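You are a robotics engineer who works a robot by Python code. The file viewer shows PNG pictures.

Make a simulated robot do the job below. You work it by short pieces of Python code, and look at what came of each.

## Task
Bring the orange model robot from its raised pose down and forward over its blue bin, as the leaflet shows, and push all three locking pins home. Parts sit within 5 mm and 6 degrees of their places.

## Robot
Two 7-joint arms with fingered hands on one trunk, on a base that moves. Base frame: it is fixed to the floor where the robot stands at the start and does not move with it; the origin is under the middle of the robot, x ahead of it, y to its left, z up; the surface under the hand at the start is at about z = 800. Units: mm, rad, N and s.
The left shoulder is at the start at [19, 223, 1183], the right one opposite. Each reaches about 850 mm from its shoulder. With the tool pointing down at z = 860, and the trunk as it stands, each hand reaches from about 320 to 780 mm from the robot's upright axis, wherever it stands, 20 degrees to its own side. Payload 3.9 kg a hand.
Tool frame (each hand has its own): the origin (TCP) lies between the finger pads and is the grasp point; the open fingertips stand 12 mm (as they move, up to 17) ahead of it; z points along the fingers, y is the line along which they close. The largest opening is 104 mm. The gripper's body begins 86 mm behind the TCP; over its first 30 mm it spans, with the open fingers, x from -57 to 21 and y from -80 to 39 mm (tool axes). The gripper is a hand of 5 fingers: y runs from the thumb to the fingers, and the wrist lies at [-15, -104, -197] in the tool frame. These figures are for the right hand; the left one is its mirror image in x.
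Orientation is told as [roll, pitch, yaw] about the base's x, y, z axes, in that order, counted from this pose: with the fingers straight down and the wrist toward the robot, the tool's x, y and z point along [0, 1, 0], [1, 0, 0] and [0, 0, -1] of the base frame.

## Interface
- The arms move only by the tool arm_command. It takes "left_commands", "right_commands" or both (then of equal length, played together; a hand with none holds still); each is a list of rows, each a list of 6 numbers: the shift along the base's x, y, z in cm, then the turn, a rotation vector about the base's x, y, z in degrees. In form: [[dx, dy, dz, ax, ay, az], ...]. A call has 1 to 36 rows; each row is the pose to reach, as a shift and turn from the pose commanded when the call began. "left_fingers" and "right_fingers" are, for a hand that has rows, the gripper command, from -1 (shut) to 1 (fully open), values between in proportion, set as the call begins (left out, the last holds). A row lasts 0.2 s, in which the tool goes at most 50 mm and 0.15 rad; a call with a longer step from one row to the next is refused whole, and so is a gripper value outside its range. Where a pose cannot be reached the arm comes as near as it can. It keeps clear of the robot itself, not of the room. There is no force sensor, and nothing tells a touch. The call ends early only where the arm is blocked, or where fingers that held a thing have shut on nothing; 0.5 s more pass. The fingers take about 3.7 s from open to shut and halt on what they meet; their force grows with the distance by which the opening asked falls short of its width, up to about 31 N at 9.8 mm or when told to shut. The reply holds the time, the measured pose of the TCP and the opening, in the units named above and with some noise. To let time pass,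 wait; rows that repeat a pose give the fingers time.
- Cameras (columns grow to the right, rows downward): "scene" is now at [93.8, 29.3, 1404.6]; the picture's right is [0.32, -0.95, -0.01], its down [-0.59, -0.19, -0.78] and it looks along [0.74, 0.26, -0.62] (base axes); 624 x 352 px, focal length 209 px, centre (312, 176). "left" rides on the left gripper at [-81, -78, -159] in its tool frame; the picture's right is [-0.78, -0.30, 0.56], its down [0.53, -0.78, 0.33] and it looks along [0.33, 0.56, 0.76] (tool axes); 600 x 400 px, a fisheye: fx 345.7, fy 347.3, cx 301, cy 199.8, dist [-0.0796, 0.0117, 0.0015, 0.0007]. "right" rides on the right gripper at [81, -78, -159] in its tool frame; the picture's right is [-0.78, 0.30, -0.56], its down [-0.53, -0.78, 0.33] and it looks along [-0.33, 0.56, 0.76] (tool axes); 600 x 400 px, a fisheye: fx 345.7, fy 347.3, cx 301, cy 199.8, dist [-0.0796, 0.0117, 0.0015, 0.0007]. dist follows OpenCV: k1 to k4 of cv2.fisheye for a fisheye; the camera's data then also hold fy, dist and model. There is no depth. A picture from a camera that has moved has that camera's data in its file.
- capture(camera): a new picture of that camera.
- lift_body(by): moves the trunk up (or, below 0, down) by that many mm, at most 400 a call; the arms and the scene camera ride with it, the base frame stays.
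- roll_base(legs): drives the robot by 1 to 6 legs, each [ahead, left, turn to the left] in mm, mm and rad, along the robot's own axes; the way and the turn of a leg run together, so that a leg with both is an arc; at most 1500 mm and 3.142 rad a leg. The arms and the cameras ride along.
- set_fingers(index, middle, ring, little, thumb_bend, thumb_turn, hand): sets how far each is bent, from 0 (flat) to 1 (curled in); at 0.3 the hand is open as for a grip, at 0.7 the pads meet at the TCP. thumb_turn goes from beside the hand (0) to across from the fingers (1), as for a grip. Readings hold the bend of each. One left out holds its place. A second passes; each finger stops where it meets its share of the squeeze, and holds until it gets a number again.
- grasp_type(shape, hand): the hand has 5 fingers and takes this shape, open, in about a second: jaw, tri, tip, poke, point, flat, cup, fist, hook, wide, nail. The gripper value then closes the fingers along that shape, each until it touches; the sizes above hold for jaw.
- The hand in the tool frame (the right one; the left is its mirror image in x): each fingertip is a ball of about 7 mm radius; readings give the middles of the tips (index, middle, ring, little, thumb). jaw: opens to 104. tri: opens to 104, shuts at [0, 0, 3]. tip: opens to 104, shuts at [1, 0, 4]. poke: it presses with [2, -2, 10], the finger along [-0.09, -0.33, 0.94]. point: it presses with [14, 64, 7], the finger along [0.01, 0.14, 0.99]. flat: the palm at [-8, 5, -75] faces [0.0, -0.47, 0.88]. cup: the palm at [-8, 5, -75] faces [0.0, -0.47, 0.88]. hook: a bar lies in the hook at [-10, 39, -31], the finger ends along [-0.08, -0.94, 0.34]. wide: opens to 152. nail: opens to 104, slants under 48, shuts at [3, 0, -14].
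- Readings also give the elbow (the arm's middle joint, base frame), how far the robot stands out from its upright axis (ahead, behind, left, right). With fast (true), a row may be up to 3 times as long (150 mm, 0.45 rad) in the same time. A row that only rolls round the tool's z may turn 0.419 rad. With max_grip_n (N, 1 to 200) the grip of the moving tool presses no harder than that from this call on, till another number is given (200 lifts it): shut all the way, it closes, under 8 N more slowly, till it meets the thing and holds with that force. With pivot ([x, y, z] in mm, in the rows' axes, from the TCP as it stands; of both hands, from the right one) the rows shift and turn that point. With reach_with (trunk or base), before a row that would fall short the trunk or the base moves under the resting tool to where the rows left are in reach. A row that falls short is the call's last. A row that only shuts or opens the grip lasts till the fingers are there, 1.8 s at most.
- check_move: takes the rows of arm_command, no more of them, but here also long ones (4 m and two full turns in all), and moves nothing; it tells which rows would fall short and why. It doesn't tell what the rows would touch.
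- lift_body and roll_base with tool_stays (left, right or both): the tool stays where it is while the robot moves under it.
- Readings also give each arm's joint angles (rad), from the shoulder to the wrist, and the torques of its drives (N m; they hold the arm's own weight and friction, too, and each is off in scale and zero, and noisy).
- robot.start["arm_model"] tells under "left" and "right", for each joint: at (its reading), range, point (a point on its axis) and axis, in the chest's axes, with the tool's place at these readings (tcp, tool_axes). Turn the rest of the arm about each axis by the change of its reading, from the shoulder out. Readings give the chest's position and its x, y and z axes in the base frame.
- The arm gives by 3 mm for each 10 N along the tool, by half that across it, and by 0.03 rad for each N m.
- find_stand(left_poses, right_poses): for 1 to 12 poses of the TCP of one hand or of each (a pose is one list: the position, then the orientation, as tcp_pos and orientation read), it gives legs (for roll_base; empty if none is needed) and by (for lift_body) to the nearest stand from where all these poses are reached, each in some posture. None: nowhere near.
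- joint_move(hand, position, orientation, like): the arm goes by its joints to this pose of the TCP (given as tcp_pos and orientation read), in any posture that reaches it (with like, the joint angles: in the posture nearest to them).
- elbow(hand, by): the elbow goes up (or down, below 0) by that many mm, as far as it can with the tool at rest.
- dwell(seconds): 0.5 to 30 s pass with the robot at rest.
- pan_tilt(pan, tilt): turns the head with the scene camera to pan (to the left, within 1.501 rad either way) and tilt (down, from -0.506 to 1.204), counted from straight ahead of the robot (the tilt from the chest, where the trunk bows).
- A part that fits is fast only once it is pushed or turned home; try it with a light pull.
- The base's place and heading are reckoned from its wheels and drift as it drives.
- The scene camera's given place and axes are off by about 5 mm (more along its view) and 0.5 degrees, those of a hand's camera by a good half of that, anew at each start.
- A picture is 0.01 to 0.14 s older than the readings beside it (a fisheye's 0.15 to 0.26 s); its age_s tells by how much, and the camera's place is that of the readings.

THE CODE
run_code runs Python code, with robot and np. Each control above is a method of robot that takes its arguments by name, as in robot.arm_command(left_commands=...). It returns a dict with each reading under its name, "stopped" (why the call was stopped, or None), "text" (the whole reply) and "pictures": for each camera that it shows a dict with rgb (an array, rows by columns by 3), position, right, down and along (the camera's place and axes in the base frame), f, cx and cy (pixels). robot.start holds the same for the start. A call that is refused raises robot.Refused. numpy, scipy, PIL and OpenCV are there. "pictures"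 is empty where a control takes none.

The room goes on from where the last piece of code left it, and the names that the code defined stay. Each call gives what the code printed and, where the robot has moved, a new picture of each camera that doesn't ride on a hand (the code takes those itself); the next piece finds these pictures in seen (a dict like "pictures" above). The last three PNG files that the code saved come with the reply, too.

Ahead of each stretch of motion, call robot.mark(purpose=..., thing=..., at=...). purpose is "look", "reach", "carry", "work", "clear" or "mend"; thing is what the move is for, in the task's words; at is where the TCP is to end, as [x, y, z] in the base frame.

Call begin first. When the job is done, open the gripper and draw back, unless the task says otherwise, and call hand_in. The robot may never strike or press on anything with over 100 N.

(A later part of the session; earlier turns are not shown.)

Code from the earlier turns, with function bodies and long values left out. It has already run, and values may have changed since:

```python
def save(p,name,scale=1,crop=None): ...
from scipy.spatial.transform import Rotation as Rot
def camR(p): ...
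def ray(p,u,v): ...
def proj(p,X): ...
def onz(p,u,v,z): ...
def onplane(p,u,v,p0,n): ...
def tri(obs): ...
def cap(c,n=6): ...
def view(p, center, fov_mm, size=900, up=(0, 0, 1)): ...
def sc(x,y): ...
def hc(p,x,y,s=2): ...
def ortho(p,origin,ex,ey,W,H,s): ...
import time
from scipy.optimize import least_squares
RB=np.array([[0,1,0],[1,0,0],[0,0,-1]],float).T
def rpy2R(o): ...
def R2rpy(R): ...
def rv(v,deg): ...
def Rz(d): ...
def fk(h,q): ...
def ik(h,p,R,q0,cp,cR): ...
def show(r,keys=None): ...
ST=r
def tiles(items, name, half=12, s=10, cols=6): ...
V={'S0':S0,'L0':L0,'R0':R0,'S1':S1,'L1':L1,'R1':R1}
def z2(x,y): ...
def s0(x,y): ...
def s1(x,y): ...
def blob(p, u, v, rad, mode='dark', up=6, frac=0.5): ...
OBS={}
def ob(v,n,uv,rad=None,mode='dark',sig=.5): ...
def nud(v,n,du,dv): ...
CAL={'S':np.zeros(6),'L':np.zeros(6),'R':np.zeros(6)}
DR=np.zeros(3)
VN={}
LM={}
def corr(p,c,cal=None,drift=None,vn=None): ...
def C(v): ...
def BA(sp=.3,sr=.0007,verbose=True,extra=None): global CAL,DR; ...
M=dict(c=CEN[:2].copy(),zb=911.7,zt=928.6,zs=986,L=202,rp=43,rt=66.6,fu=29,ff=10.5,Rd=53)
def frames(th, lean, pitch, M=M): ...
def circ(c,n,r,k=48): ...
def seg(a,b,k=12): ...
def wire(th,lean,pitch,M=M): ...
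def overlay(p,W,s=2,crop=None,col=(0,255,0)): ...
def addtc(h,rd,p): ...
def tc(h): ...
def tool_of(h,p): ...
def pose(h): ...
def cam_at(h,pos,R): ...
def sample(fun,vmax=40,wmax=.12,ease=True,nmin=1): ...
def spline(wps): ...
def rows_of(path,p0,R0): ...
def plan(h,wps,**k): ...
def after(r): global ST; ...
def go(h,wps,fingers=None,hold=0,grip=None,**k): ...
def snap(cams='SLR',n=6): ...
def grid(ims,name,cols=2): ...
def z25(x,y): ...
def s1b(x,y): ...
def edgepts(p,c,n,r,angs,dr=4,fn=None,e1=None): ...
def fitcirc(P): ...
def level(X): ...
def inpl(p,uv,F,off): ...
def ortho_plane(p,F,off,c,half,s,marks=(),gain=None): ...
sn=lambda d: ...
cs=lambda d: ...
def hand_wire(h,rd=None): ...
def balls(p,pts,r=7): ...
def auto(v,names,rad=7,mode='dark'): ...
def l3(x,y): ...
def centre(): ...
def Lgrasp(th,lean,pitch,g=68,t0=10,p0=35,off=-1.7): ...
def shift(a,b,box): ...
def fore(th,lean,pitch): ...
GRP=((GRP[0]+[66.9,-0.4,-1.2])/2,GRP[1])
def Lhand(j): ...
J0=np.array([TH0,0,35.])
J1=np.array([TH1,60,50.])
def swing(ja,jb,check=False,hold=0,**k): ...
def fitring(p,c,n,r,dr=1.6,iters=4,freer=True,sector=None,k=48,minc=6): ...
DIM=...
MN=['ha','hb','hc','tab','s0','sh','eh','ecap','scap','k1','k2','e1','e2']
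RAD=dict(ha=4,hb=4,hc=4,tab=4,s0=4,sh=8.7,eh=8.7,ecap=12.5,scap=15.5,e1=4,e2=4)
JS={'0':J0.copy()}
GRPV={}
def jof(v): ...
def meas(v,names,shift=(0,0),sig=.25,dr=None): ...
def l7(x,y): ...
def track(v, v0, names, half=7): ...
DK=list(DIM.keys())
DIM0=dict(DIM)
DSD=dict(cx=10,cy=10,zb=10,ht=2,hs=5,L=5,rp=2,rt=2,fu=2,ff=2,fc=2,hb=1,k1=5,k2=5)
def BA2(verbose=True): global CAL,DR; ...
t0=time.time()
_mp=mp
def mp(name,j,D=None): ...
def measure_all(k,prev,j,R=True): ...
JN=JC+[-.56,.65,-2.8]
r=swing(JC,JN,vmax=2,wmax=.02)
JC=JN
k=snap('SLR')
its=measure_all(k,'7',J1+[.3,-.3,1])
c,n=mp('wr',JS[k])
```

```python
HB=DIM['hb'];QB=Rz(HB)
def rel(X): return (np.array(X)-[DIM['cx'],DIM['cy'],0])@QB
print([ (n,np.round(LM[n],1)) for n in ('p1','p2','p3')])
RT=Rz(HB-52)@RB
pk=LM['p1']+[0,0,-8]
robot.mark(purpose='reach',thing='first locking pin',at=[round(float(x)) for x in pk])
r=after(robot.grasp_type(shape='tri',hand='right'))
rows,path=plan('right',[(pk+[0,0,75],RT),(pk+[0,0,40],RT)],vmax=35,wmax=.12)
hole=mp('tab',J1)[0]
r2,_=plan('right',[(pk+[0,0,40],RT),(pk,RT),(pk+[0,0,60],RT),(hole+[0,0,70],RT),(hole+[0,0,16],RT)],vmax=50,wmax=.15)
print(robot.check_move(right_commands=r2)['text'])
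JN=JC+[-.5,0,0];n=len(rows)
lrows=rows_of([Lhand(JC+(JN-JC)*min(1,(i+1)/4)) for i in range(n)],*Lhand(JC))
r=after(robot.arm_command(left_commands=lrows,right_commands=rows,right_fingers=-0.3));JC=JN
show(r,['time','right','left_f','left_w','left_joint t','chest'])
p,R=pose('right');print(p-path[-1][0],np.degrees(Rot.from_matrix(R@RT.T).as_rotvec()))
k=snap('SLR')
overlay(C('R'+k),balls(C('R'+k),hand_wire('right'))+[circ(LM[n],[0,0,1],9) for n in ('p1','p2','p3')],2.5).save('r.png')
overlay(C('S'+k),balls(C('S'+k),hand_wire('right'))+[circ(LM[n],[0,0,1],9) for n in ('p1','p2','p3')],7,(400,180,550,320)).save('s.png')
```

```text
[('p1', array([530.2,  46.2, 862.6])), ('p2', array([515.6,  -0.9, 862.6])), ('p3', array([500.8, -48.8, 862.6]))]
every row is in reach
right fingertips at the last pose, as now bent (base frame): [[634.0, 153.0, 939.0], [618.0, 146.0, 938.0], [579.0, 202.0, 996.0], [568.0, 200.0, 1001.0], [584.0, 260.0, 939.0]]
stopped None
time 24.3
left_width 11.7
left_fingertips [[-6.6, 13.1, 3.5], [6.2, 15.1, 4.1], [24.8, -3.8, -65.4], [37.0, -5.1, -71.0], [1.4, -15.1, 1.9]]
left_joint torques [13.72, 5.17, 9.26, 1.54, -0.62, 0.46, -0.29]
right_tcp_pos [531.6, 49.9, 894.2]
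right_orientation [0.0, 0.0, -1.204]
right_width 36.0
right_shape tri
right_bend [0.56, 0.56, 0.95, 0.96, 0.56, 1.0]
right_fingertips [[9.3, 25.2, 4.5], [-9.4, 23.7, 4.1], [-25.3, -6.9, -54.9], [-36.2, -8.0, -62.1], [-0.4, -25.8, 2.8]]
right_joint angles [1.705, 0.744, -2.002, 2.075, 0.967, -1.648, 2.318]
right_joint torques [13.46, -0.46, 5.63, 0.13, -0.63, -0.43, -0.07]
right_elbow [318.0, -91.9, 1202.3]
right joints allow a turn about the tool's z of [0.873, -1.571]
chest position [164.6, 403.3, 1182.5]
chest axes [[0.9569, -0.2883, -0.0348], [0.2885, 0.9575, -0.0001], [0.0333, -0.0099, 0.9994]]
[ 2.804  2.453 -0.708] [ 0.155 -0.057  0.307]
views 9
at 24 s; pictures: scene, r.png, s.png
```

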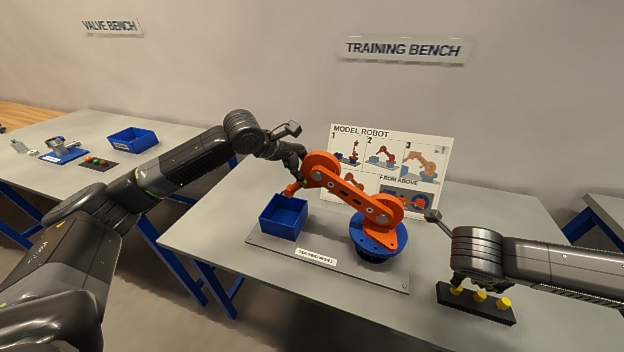

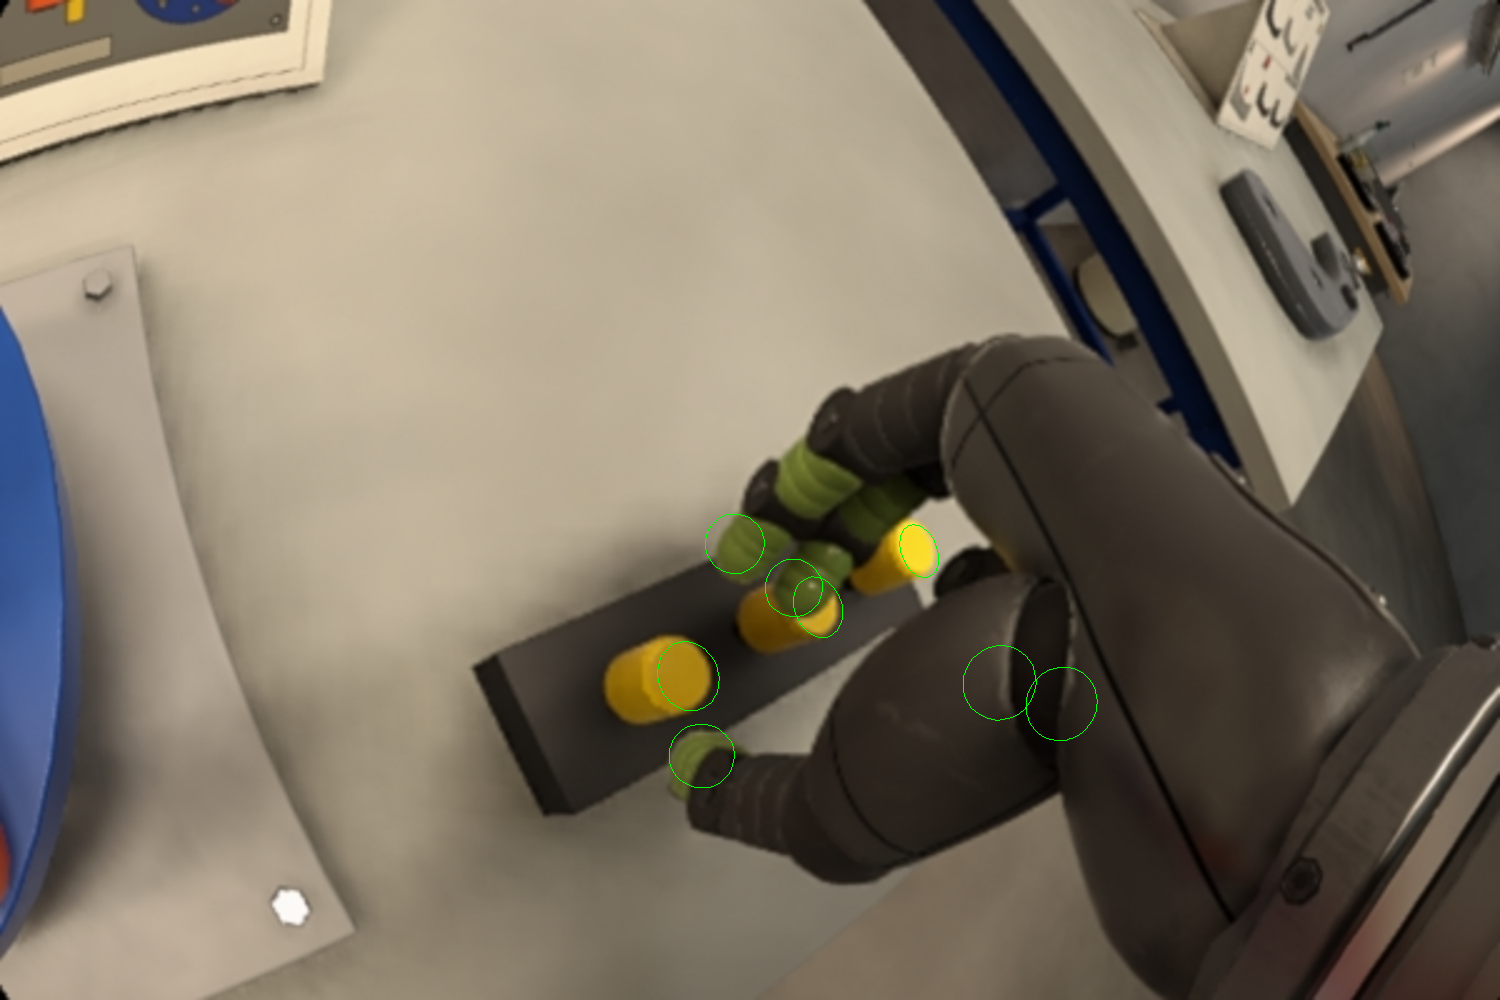

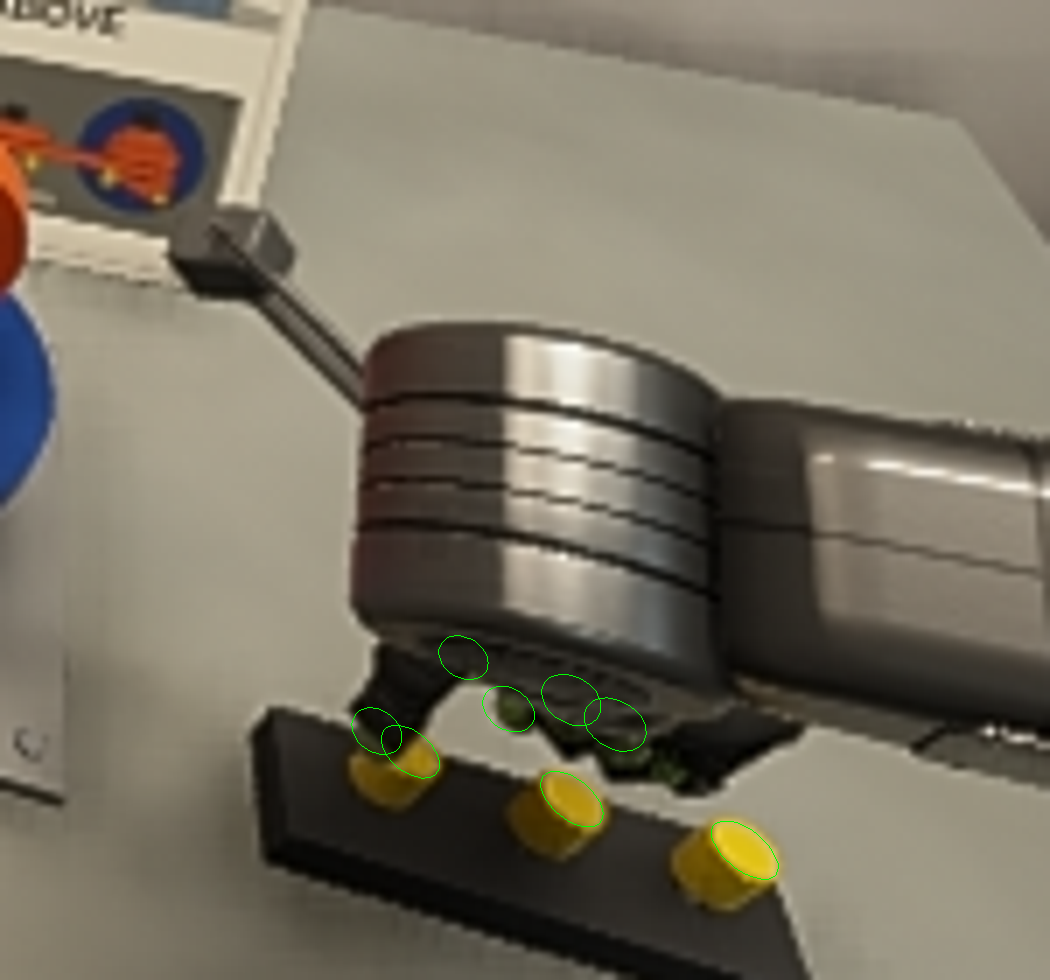

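```python
its=measure_all(k,'8',J1+[.2,.4,0],R=False)
OBS.pop(('S9','p1'),None)
ob('R9','scFR',z25(291,907),14,'bright');ob('R9','scBR',z25(97,283));ob('R9','lfBR',z25(324,85),sig=.8)
for n,uv in (('p1',z25(682,674)),('p3',z25(917,549))):
    p=C('R9');c,rr,e=fitring(p,onz(p,*uv,LM[n][2]),[0,0,1],8.3,dr=1.0);ob('R9',n,proj(p,c)[0],sig=.4);its.append((f'{n} {rr:.2f}',p,*proj(p,c)[0],proj(p,circ(c,[0,0,1],rr,24))))
BA2(9)
print([ (n,np.round(LM[n],1)) for n in ('p1','p2','p3')])
FT={'R1':robot.start['right_fingertips'],'R9':ST['right_fingertips'],'L1':robot.start['left_fingertips'],'L2':[[-8.7, 37.5, 4.1], [7.2, 38.0, 4.2], [25.1, -7.0, -55.3], [37.0, -7.5, -62.1], [-0.7, -38.6, 2.3]]}
its2=[]
for v,ft in FT.items():
    h='left' if v[0]=='L' else 'right';p0,R_=tool_of(h,V[v]);p=corr(V[v],v[0])
    for i in (0,1,4):
        X=p0+R_@ft[i];its2.append((f'{v} {i}',p,*proj(p,X)[0],proj(p,circ(X,X-p['position'],7.3,24))))
for it in its2:
    q=dict(it[1]);q['rgb']=(255*(q['rgb']/255.)**.7).astype(np.uint8);its2[[id(a) for a in its2].index(id(it))]=(it[0],q)+it[2:]
tiles(its2+its[-2:],'a.png',half=24,s=6,cols=5)
```

```text
L9 scFR [ 2.   -0.56] 0.41 | L9 labBR [ 1.   -0.38] 1.0 | L9 labFR [ 1.  -0.3] 1.0 | L9 lfTL [ 0.62 -0.46] 1.0 | 
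S9 scFR [-0.14  0.08] 0.89 | S9 scFL [-0.22  0.  ] 0.97 | S9 p1 [-4.84  4.  ] 0.49 | S9 p2 [-0.16 -0.08] 0.84 | S9 p3 [-0.14 -0.14] 0.98 | S9 lfBR [ 2.62 -5.14] 0.4 | S9 lfBL [-0.08  0.  ] 0.96 | S9 lfTR [-0.3   0.08] 0.99 | S9 binBR [-0.08  0.  ] 0.99 | S9 binBL [-0.46  0.  ] 0.97 | S9 binFL [-0.22  0.  ] 1.0 | S9 labBR [-0.08 -0.08] 0.98 | S9 labFR [-0.08 -0.08] 0.98 | S9 labBL [-0.08  0.  ] 0.97 | S9 labFL [-0.22  0.  ] 0.98 | 
L9 11 rms 0.15 [] [-0.3 -0.1 -0.2  0.2 -0.1 -0.9]
R9 5 rms 0.71 [('lfBR', [-0.8, -2.0])] [-1.1 -0.8 -0.2 -1.  -0.3 -0.8]
S9 21 rms 0.17 [] [-0.  -0.  -0.  -0.   0.   0.1]
S [ 4.   4.   3.4  7.1  2.7 -2.1] [1.3 1.7 1.7 2.2 2.3 1.9]
L [ 1.3  0.2  1.6 -1.3  1.7 -1.7] [1.  0.9 1.6 1.7 1.7 2.2]
R [ 0.8  2.4  5.4  0.7 -3.7  1.3] [1.1 1.  1.6 2.2 1.9 2.2]
{'cx': (669.6, 0.76), 'cy': (222.47, 0.76), 'zb': (907.57, 1.97), 'ht': (16.6, 0.26), 'hs': (73.83, 0.36), 'L': (199.86, 0.62), 'rp': (40.19, 0.15), 'rt': (66.9, 0.23), 'fu': (27.31, 0.24), 'ff': (7.74, 0.28), 'fc': (30.25, 0.29), 'hb': (-17.27, 0.18), 'k1': (80.01, 0.29), 'k2': (120.01, 0.39), 'wg': (138.67, 1.93), 'wn': (15.6, 1.69), 'wh': (0.23, 0.67)}
state 0 [ 2.824  0.    34.809] joint errors [-69.91 -60.    44.81] +- [0.17 0.1  0.41]
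state 7 [73.335 59.305 52.507] joint errors [ 0.6 -0.7  3.2] +- [0.13 0.14 0.51]
state 8 [73.284 60.386 49.509] joint errors [ 0.55  0.39 -0.88] +- [0.14 0.16 0.84]
state 9 [72.87  61.017 46.674] joint errors [ 0.14  1.02 -4.34] +- [0.15 0.17 0.83]
[('p1', array([531.6,  46.1, 862.1])), ('p2', array([516.9,  -1.2, 862.1])), ('p3', array([502.4, -49.7, 862.1]))]
at 24 s; pictures: a.png
```

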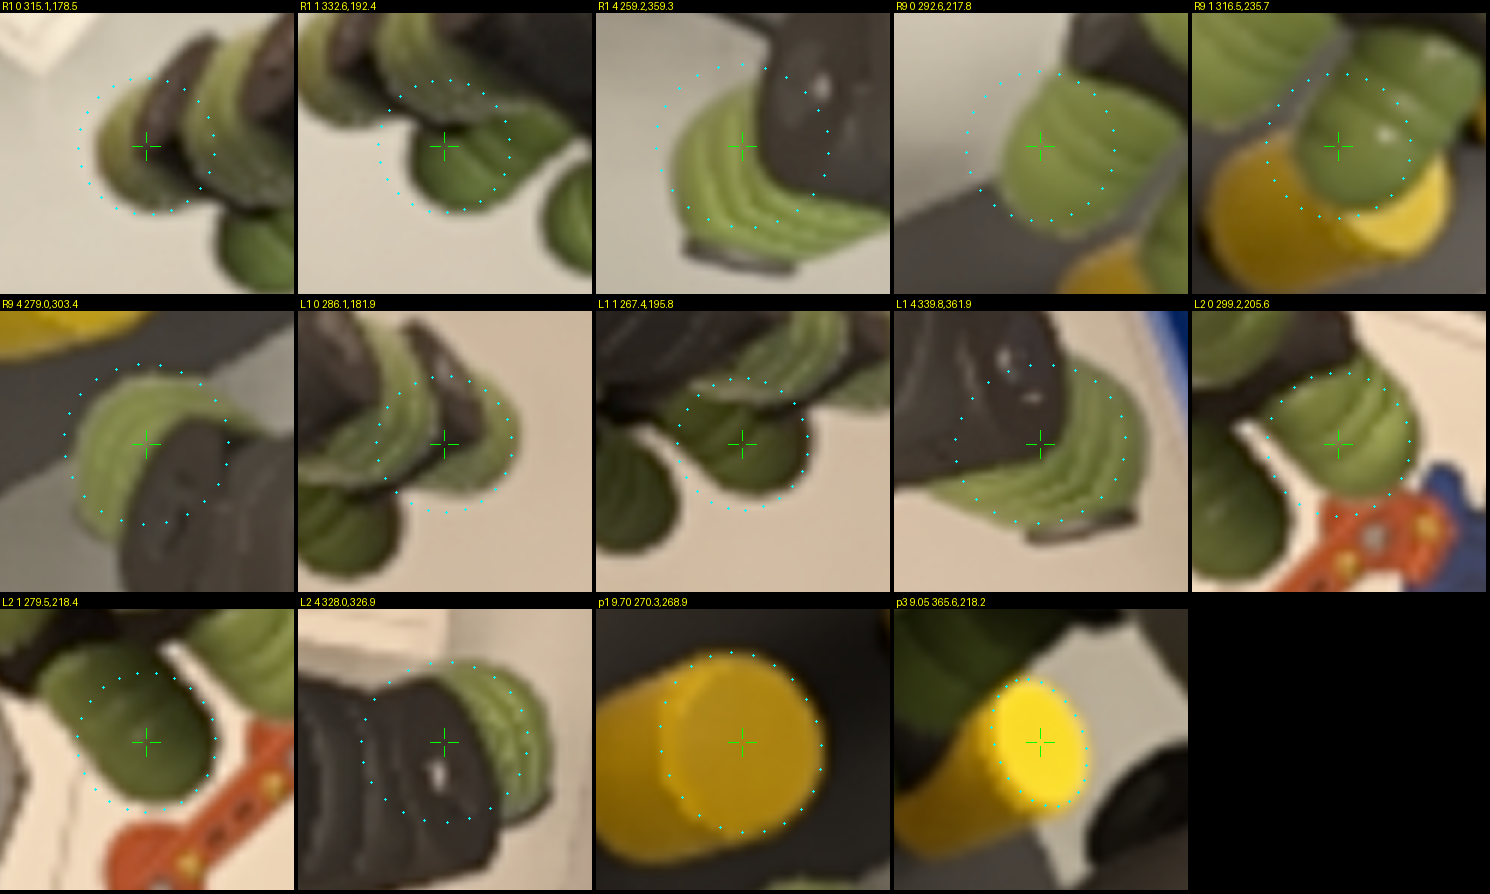

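```python
import inspect
TT={}
for c,h,d in (('R','right',(3,1.7)),('L','left',(2.3,-1))):
    X=tool_of(h,V[c+'1'])[0];TT[c]=(X,proj(corr(V[c+'1'],c),X)[0]+d)
ob('R9','p1',(271.3,269.2),sig=.5);ob('R9','p3',(366.2,218.0),sig=.5)
def BA2(verbose=True):
    global CAL,DR
    names=sorted({k[1] for k in OBS if k[1] not in MN});names=[n for n in names if sum(k[1]==n for k in OBS)>=2]
    views=sorted({k[0] for k in OBS});js=sorted(JS,key=int)
    for n in names:
        if n not in LM: LM[n]=tri([(C(k[0]),o[0],o[1]) for k,o in OBS.items() if k[1]==n])[0]
    nv=len(views);i1=21+6*nv;i2=i1+len(DK);i3=i2+3*len(js)
    x0=np.r_[CAL['S'],CAL['L'],CAL['R'],DR,np.concatenate([VN.get(v,np.zeros(6)) for v in views]),[DIM[k] for k in DK],np.concatenate([JS[j] for j in js]),np.concatenate([LM[n] for n in names])]
    pri=np.r_[[5,5,8,.009,.009,.009],[3,3,4,.005,.005,.005]*2,[15,15,.02],np.concatenate([[.5]*3+[.001]*3 if v[0]=='S' else [.8]*3+[.002]*3 for v in views]),[DSD[k] for k in DK],np.concatenate([[10,.15,10] if j=='0' else [10]*3 for j in js])]
    mu=np.r_[np.zeros(i1),[DIM0[k] for k in DK],np.concatenate([J0 if j=='0' else J1 for j in js])]
    per={v:[(k[1],o) for k,o in OBS.items() if k[0]==v and (k[1] in names or k[1] in MN)] for v in views}
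    oo={v:np.array([a[1] for a in per[v]]) for v in views}
    def fv(x,i):
        v=views[i];cal={'S':x[:6],'L':x[6:12],'R':x[12:18]};D=dict(zip(DK,x[i1:i2]));j=x[i2+3*js.index(jof(v)):][:3];X=x[i3:].reshape(-1,3)
        q=corr(V[v],v[0],cal,x[18:21] if v[1:]=='0' else None,x[21+6*i:27+6*i])
        return proj(q,np.array([mp(n,j,D)[0] if n in MN else X[names.index(n)] for n,_ in per[v]]))-oo[v][:,:2]
    def lev(x):
        X=dict(zip(names,x[i3:].reshape(-1,3)));X['ha']=X['hb']=np.zeros(3);cal={'L':x[6:12],'R':x[12:18]}
        return np.concatenate([level(X)]+[(proj(corr(V[c+'1'],c,cal),TT[c][0])[0]-TT[c][1])/1.2 for c in 'LR'])
    def f(x): return np.concatenate([(x[:i3]-mu)/pri,lev(x)]+[(fv(x,i)/oo[v][:,2:3]).ravel() for i,v in enumerate(views)])
    xs=np.r_[pri,np.ones(3*len(names))]
    def jac(x):
        blocks=[np.c_[np.diag(1/pri),np.zeros((i3,len(x)-i3))]]
        def num(g,idx):
            g0=g(x);Jm=np.zeros((len(g0),len(x)))
            for a in idx: y=x.copy();h=xs[a]*1e-4;y[a]+=h;Jm[:,a]=(g(y)-g0)/h
            return Jm
        blocks.append(num(lev,list(range(6,18))+list(range(i3+2,len(x),3))))
        for i,v in enumerate(views):
            c='SLR'.index(v[0]);jj=i2+3*js.index(jof(v))
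            idx=list(range(6*c,6*c+6))+([18,19,20] if v[1:]=='0' else [])+list(range(21+6*i,27+6*i))+list(range(i1,i2))+[jj,jj+1,jj+2]+[i3+3*names.index(n)+a for n,_ in per[v] if n in names for a in range(3)]
            blocks.append(num(lambda y:(fv(y,i)/oo[v][:,2:3]).ravel(),idx))
        return np.vstack(blocks)
    s=least_squares(f,x0,jac=jac,x_scale=xs,loss='soft_l1',f_scale=2,max_nfev=15,ftol=1e-5)
    x=s.x;CAL={'S':x[:6],'L':x[6:12],'R':x[12:18]};DR=x[18:21];DIM.update(zip(DK,x[i1:i2]))
    for i,v in enumerate(views): VN[v]=x[21+6*i:27+6*i]
    for i,j in enumerate(js): JS[j]=x[i2+3*i:i2+3*i+3]
    for n,X in zip(names,x[i3:].reshape(-1,3)): LM[n]=X
    cov=np.linalg.inv(s.jac.T@s.jac);sd=np.sqrt(np.diag(cov))
    M.update(c=np.array([DIM['cx'],DIM['cy']]),zb=DIM['zb'],zt=DIM['zb']+DIM['ht'],zs=DIM['zb']+DIM['hs'],L=DIM['L'],rp=DIM['rp'],rt=DIM['rt'],fu=DIM['fu'],ff=DIM['ff'])
    for i,v in enumerate(views):
        if verbose is not True and int(v[1:])<verbose: continue
        e=fv(x,i);print(v,len(e),'rms %.2f'%np.sqrt((e**2).mean()),[(a[0],np.round(ee,1).tolist()) for a,ee in zip(per[v],e) if np.linalg.norm(ee)>2.2*a[1][2]],np.round(VN[v]*[1,1,1,1e3,1e3,1e3],1))
    for i,c in enumerate('SLR'): print(c,np.round(CAL[c]*[1,1,1,1e3,1e3,1e3],1),end=' ')
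    print();print({k:round(float(DIM[k]),2) for i,k in enumerate(DK)})
    for i,j in enumerate(js):
        if verbose is not True and int(j)<verbose-1: continue
        a=i2+3*i;A=np.zeros((3,len(x)));A[0,a]=1;A[0,i1+DK.index('hb')]=-1;A[1,a+1]=1;A[2,a+2]=1;A[2,a+1]=-1
        print('state',j,JS[j],'joint errors',np.round(A@x-[90,60,-10],2),'+-',np.round(np.sqrt(np.diag(A@cov@A.T)),2))
OBS[('R9','lfBR')]=OBS[('R9','lfBR')][:2]+(1.5,)
BA2(8)
print([ (n,np.round(LM[n],1)) for n in ('p1','p2','p3')])
for kk in '5789':
    E,Q=fore(*JS.get(kk,J0));p,R=tool_of('left',V['L'+kk]);print(kk,rel(p),Q.T@(p-E),np.degrees(Rot.from_matrix(Q.T@R@GRP[1].T).as_rotvec()))
its=[]
for kk in '789':
    c,n=mp('wr',JS[kk]);its.append(('wr'+kk,V['S'+kk],290,195,proj(C('S'+kk),circ(c,n,13.8,24))))
tiles(its,'a.png',half=18,s=12,cols=3)
p=C('R9');overlay(p,[circ(LM['p1']-[0,0,h],[0,0,1],r_) for h,r_ in ((0,8.2),(1.3,9.5),(24,9.5))],12,(230,245,300,300)).save('b.png')
```

```text
L8 12 rms 0.23 [('sh', [-0.1, -0.7])] [-0.3 -1.   0.1 -0.9  0.4 -0.4]
L9 11 rms 0.15 [] [-0.1 -0.2 -0.2 -0.1 -0.5 -0.7]
R8 15 rms 0.22 [] [ 0.3  0.3 -0.  -0.5 -0.3  0.2]
R9 5 rms 0.94 [] [-1.1 -0.5 -0.4 -0.1 -0.4 -0.6]
S8 23 rms 0.19 [] [-0.1  0.2  0.1  0.   0.   0.3]
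S9 21 rms 0.17 [] [ 0.  -0.  -0.1 -0.1 -0.   0. ]
S [ 3.8  4.2  4.3  7.5  1.7 -3.3] L [ 0.7  0.9  2.  -1.4  0.8 -3.1] R [-0.3  1.6  5.7  1.3 -3.7  0.3] 
{'cx': 670.55, 'cy': 223.19, 'zb': 907.19, 'ht': 16.58, 'hs': 73.82, 'L': 199.82, 'rp': 40.19, 'rt': 66.86, 'fu': 27.31, 'ff': 7.77, 'fc': 30.26, 'hb': -17.16, 'k1': 80.01, 'k2': 119.98, 'wg': 138.64, 'wn': 15.59, 'wh': 0.23}
state 7 [73.451 59.312 52.519] joint errors [ 0.62 -0.69  3.21] +- [0.13 0.14 0.51]
state 8 [73.416 60.378 49.452] joint errors [ 0.58  0.38 -0.93] +- [0.14 0.16 0.84]
state 9 [73.003 61.029 46.679] joint errors [ 0.17  1.03 -4.35] +- [0.15 0.17 0.83]
[('p1', array([532.7,  46.6, 862. ])), ('p2', array([518.2,  -0.6, 861.9])), ('p3', array([503.7, -48.9, 862. ]))]
5 [  51.394   14.865 1145.285] [64.117 -3.572  1.499] [0.002 0.003 0.013]
7 [  -0.619  210.812 1033.123] [63.285 -2.147  0.574] [ 0.979 -1.539 -0.967]
8 [   0.017  217.041 1033.582] [63.263 -2.732  2.884] [ 1.155 -1.303 -1.169]
9 [   2.113  216.858 1033.924] [60.755 -3.263  0.473] [ 1.01   1.045 -1.039]
at 24 s; pictures: a.png, b.png
```

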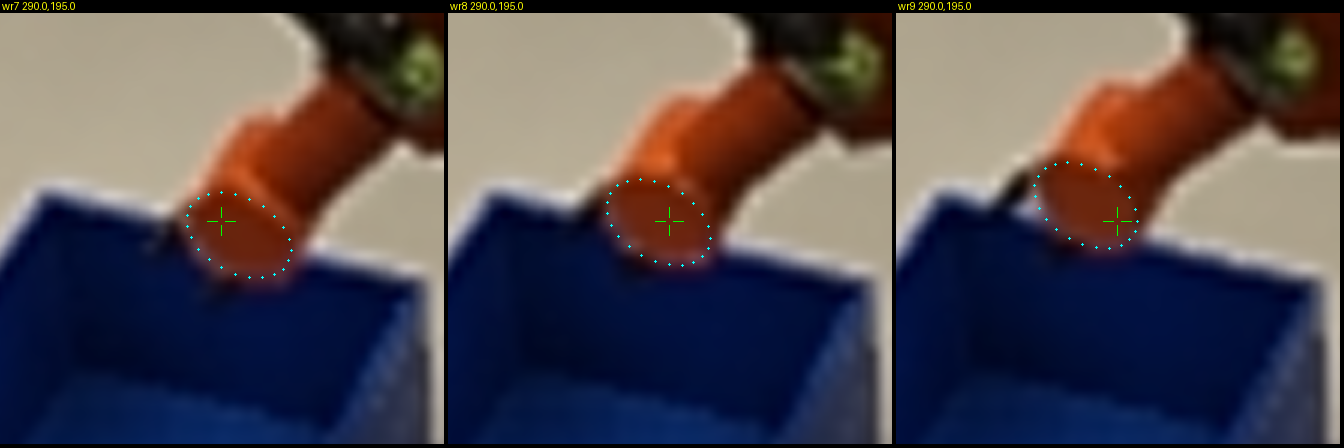

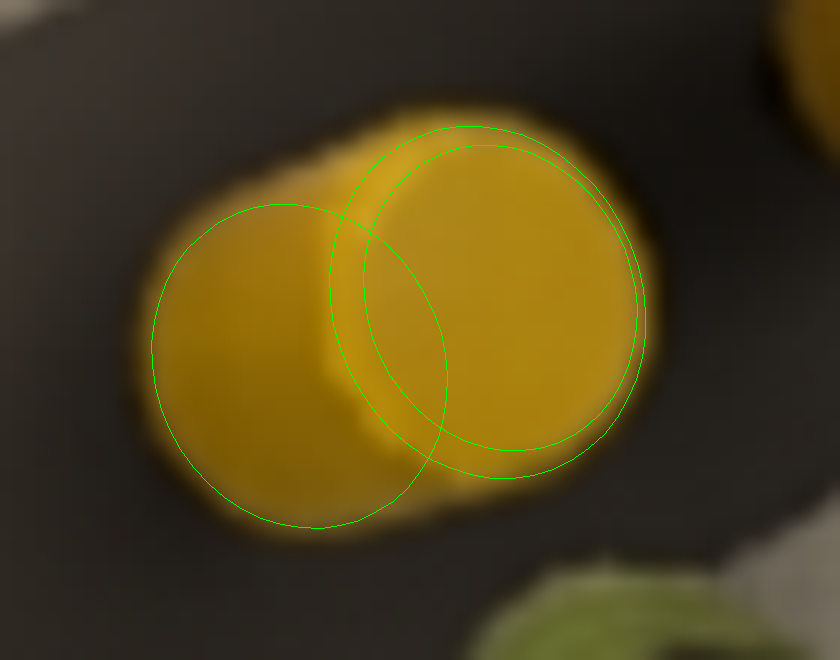

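```python
def true_tool(v):
    h='left' if v[0]=='L' else 'right';q=corr(V[v],v[0],{v[0]:np.zeros(6)},None,VN.get(v));return tool_of(h,q)
def mv(h,cur,wps,fingers=None,hold=0,grip=None,other=None,**k):
    path=sample(spline([cur]+list(wps)),**k);rows=rows_of(path,*cur);rows+=[rows[-1]]*hold
    kw={h+'_commands':rows};p0,R0=pose(h)
    if other is not None: kw['left_commands']=other(len(rows))
    if fingers is not None: kw[h+'_fingers']=fingers
    if grip is not None: kw['max_grip_n']=grip
    r=after(robot.arm_command(**kw));p,R=pose(h)
    print('rows',len(rows),'stopped',r['stopped'],'t',r['time'],'err',np.round((p-p0)-(path[-1][0]-cur[0]),2),np.round(np.degrees(Rot.from_matrix(R@R0.T@cur[1]@path[-1][1].T).as_rotvec()),2),'width',r[h+'_width'])
    return r
cur=true_tool('R9');pk=LM['p1']+[0,0,-7.5];print(cur[0],pk,np.degrees(Rot.from_matrix(cur[1]@RT.T).as_rotvec()))
r=mv('right',cur,[(pk+[0,0,22],RT),(pk,RT)],vmax=20);show(r,['right_f','left_f','right_joint t'])
k=snap('SLR')
def pinw(top,d,sl=0):
    top=np.array(top,float);d=np.array(d,float)
    return [circ(top+d*h,d,r_) for h,r_ in ((0,8.6),(1.3,10),(24.3,10))]+([seg(top+d*24.5,top+d*(24.5+sl)),circ(top+d*(24.5+sl),d,2.5)] if sl else [])
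VN['R'+k]=VN['R9'].copy()
overlay(C('R'+k),balls(C('R'+k),true_tool('R'+k)[0]+np.array(ST['right_fingertips'])[[0,1,4]]@true_tool('R'+k)[1].T)+sum([pinw(LM[n],[0,0,-1]) for n in ('p1','p2','p3')],[]),6,(220,180,420,330)).save('r.png')
save(V['R'+k],'a.png',2)
```

```text
[531.889  48.183 893.467] [532.684  46.591 854.476] [ 0.152 -0.077  0.276]
rows 4 stopped None t 25.6 err [-1.54 -1.14  1.35] [-0.39  0.03 -0.27] width 36.0
stopped None
left_fingertips [[-8.1, 13.2, 4.7], [6.2, 15.1, 4.1], [24.8, -3.8, -65.4], [37.0, -5.1, -71.0], [-0.4, -15.5, 3.1]]
right_fingertips [[9.3, 25.2, 4.5], [-9.4, 23.7, 4.1], [-25.3, -6.9, -54.9], [-36.2, -8.0, -62.1], [-0.4, -25.8, 2.8]]
right_joint torques [14.05, 0.25, 5.46, 1.19, -0.69, -0.61, 0.04]
views 10
at 26 s; pictures: scene, r.png, a.png
```

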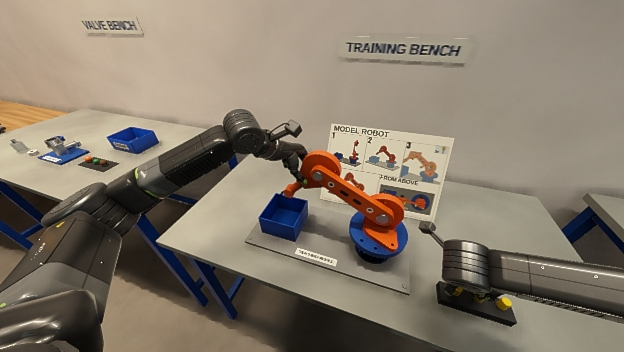

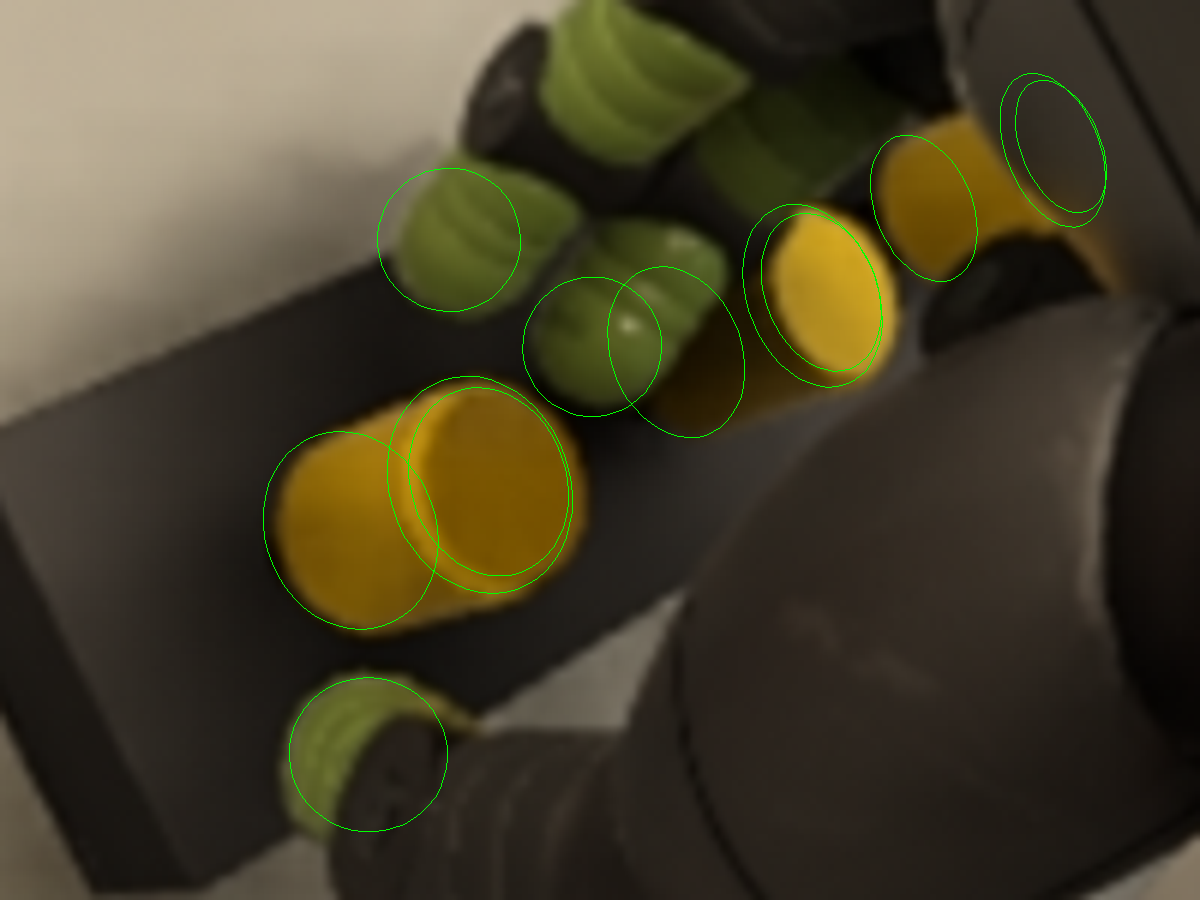

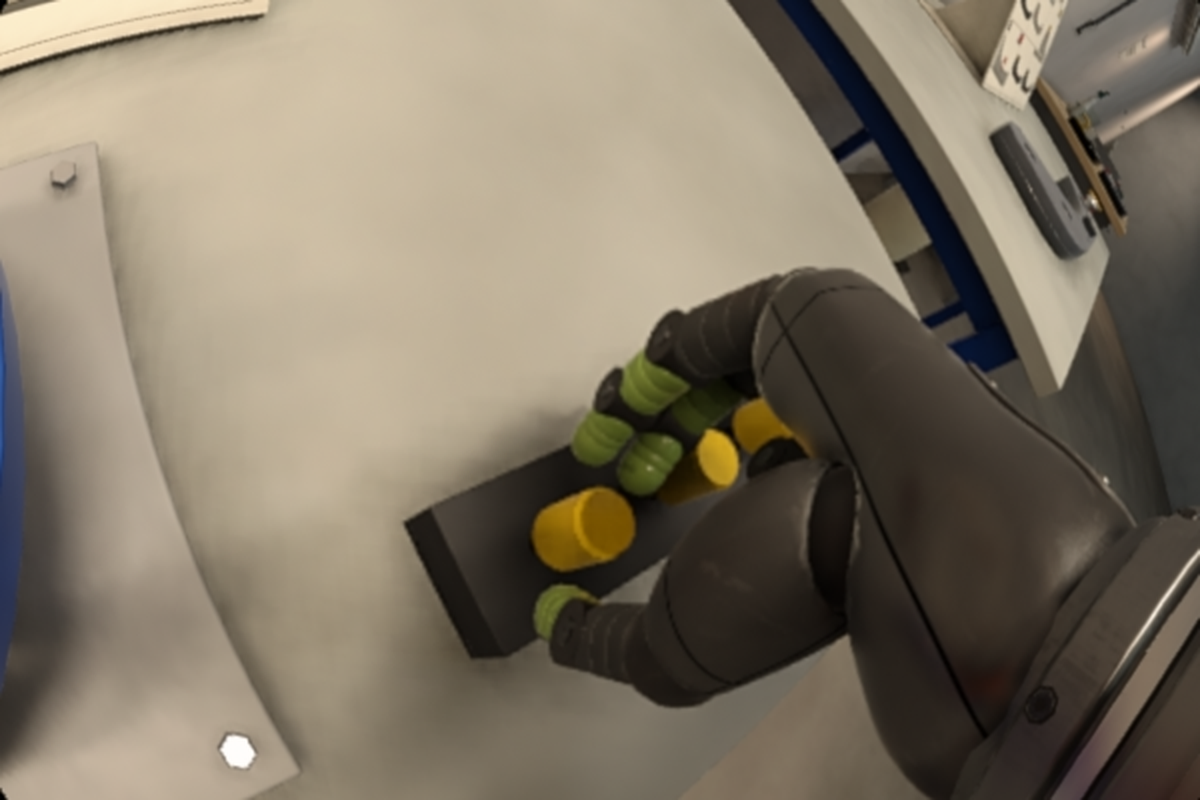

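```python
def fit_top(v,n,uv=None,sig=.4):
    p=C(v);uv=proj(p,LM[n])[0] if uv is None else uv
    c,rr,e=fitring(p,onz(p,*uv,LM[n][2]),[0,0,1],8.6,dr=1.0);ob(v,n,proj(p,c)[0],sig=sig);return (f'{n} {rr:.2f}',p,*proj(p,c)[0],proj(p,circ(c,[0,0,1],rr,24)))
ob('R10','scFR',z2(238,751),18,'bright');ob('R10','scBR',z2(64,173));ob('R10','lfBR',z2(269,15),sig=1.5)
ob('R10','p1',proj(C('R10'),LM['p1'])[0]+[2.3,.4]);ob('R10','p2',proj(C('R10'),LM['p2'])[0]+[2.2,.2])
ob('R9','plFR',z25(356,931));ob('R10','plFR',z2(300,773));ob('R9','plBR',z25(133,246));ob('R10','plBR',z2(96,142));ob('R1','plFR',z2(347,597),sig=.8);ob('L0','plFR',z2(1014,497),sig=.8)
ob('R9','hoB',z25(497,652));ob('R10','hoB',z2(431,507));ob('R1','hoB',z2(484,575));ob('R9','hoF',z25(573,813));ob('R10','hoF',z2(506,656));ob('R1','hoF',z2(456,645))
BA2(9)
p,R=true_tool('R10');print(R.T@(LM['p1']-p),R.T@[0,0,-1])
```

```text
L9 11 rms 0.15 [] [-0.1 -0.2 -0.2 -0.1 -0.4 -0.8]
R10 9 rms 0.58 [] [-0.   0.3 -0.2  0.2 -1.9  0.5]
R9 9 rms 0.67 [] [-1.1 -0.5 -0.2 -0.1  0.3 -0.5]
S9 21 rms 0.17 [] [ 0.  -0.1 -0.1 -0.1 -0.   0. ]
S [ 3.8  4.2  4.1  7.4  1.7 -3.2] L [ 0.7  0.8  2.  -1.5  0.9 -2.9] R [-0.2  1.8  5.8  1.9 -4.3  0.6] 
{'cx': 670.49, 'cy': 223.11, 'zb': 907.17, 'ht': 16.58, 'hs': 73.81, 'L': 199.9, 'rp': 40.2, 'rt': 66.88, 'fu': 27.3, 'ff': 7.75, 'fc': 30.24, 'hb': -17.18, 'k1': 80.03, 'k2': 120.03, 'wg': 138.69, 'wn': 15.6, 'wh': 0.23}
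state 8 [73.402 60.373 49.442] joint errors [ 0.59  0.37 -0.93] +- [0.14 0.16 0.85]
state 9 [72.988 61.023 46.664] joint errors [ 0.17  1.02 -4.36] +- [0.15 0.17 0.83]
[ 0.121 -0.126 -5.991] [ 0.001 -0.006  1.   ]
at 26 s; pictures: none, as the robot has not moved
```

```python
r=after(robot.arm_command(right_commands=[[0,0,-0.08,0,0,0]],right_fingers=-1,max_grip_n=18));show(r,['time','right_f','right_w','right_b','left_f','right_joint t'])
k=snap('SLR');VN['R'+k]=VN['R10'].copy()
grid([overlay(C(v),pinw(LM['p1'],[0,0,-1]),8,(240,200,350,320)) for v in ('R10','R'+k)],'a.png')
```

```text
stopped None
time 27.4
left_fingertips [[-5.6, 14.4, 4.1], [7.1, 13.9, 4.0], [24.8, -3.8, -65.4], [37.0, -5.1, -71.0], [-0.1, -15.8, 1.7]]
right_width 10.7
right_bend [0.66, 0.67, 0.98, 0.99, 0.64, 1.0]
right_fingertips [[9.0, 12.4, 3.6], [-8.5, 12.0, 3.8], [-25.0, -7.5, -59.8], [-36.1, -8.3, -66.1], [-0.5, -13.9, 2.3]]
right_joint torques [14.03, -1.04, 5.48, 1.03, -0.58, -0.58, -0.03]
views 11
at 27 s; pictures: scene, a.png
```

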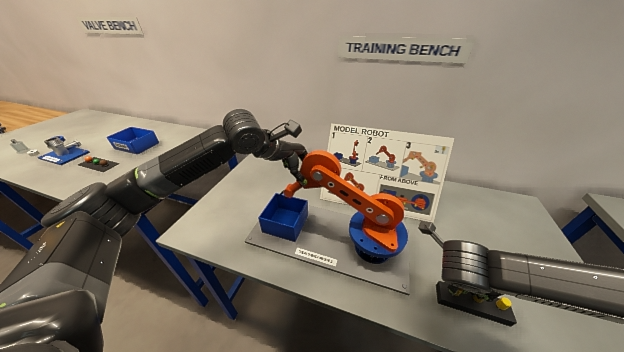

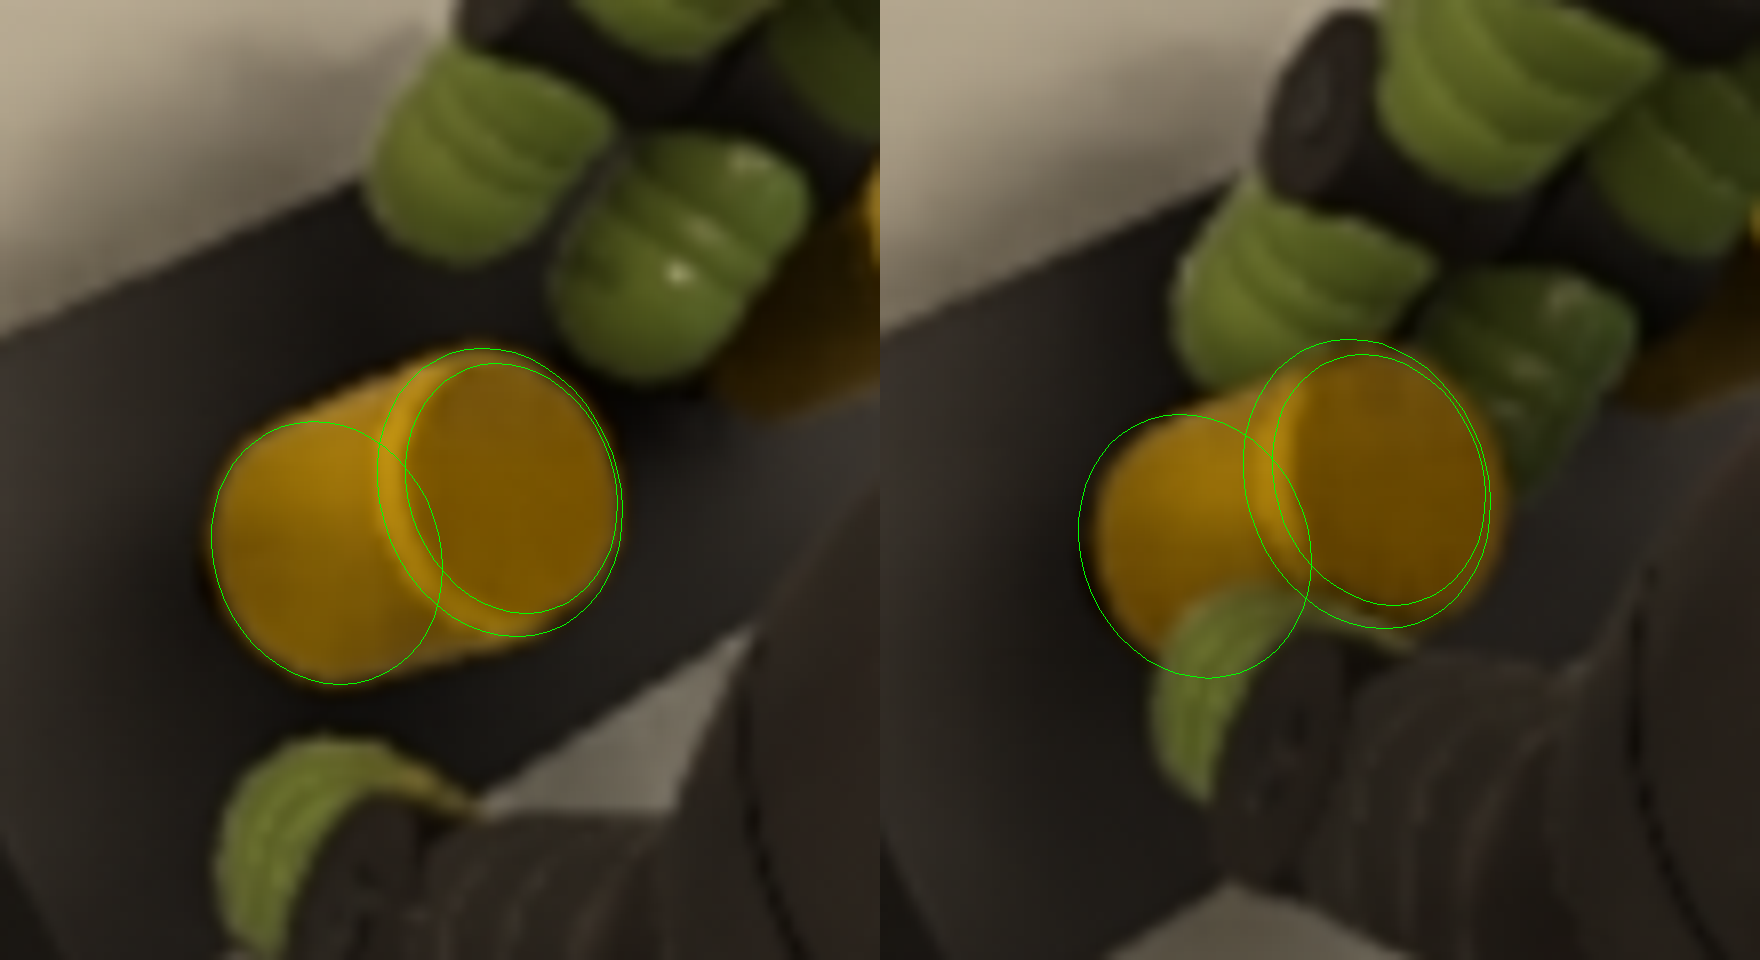

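```python
import io,contextlib
def quiet(f,*a,**k):
    with contextlib.redirect_stdout(io.StringIO()): return f(*a,**k)
its=quiet(measure_all,'11','9',JS['9'],R=False)
for n in ('p1','p2','p3'): OBS.pop(('S11',n),None)
BA2(11)
hole=mp('tab',JS['11'])[0];print(hole)
cur=true_tool('R10');cur=(cur[0]+[0,0,-.8],cur[1])
# tip is about 17.5 + 35 below the TCP
tgt=hole+[0,0,17.5+35+14]
robot.mark(purpose='carry',thing='first locking pin',at=[round(float(x)) for x in hole+[0,0,18]])
r=mv('right',cur,[(cur[0]+[0,0,20],cur[1]),(cur[0]+[0,0,45],cur[1])],vmax=14);show(r,['right_f','right_joint t'])
CUR=(cur[0]+[0,0,45],cur[1])
k=snap('SLR')
grid([overlay(C(v),[],8,(220,200,350,320)) for v in ('R'+k,)]+[overlay(C('S'+k),[],12,(420,235,490,315))],'a.png')
```

```text
L11 11 rms 0.19 [] [-0.   1.1 -0.1  0.5 -0.2  1.1]
S11 19 rms 0.17 [] [ 0.1  0.1  0.   0.3 -0.1  0.1]
S [ 3.8  3.9  4.3  7.2  1.9 -2.8] L [ 0.6  0.8  2.1 -1.4  1.1 -2.8] R [-0.1  1.7  5.8  1.7 -4.3  0.9] 
{'cx': 670.53, 'cy': 222.99, 'zb': 907.24, 'ht': 16.58, 'hs': 73.8, 'L': 199.82, 'rp': 40.15, 'rt': 66.87, 'fu': 27.27, 'ff': 7.79, 'fc': 30.28, 'hb': -17.2, 'k1': 80.0, 'k2': 119.99, 'wg': 138.87, 'wn': 15.4, 'wh': 0.29}
state 11 [72.957 60.833 46.912] joint errors [ 0.16  0.83 -3.92] +- [0.15 0.17 0.83]
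[606.917 202.372 923.814]
rows 6 stopped None t 29.0 err [-1.89  0.57 -0.28] [ 0.16  0.06 -0.03] width 10.6
stopped None
right_fingertips [[9.0, 12.4, 3.6], [-8.6, 12.0, 4.3], [-26.0, -3.5, -64.6], [-36.8, -5.5, -71.3], [1.0, -14.4, 2.9]]
right_joint torques [14.35, -0.67, 5.98, 0.76, -0.55, -0.5, -0.03]
views 12
at 29 s; pictures: scene
```

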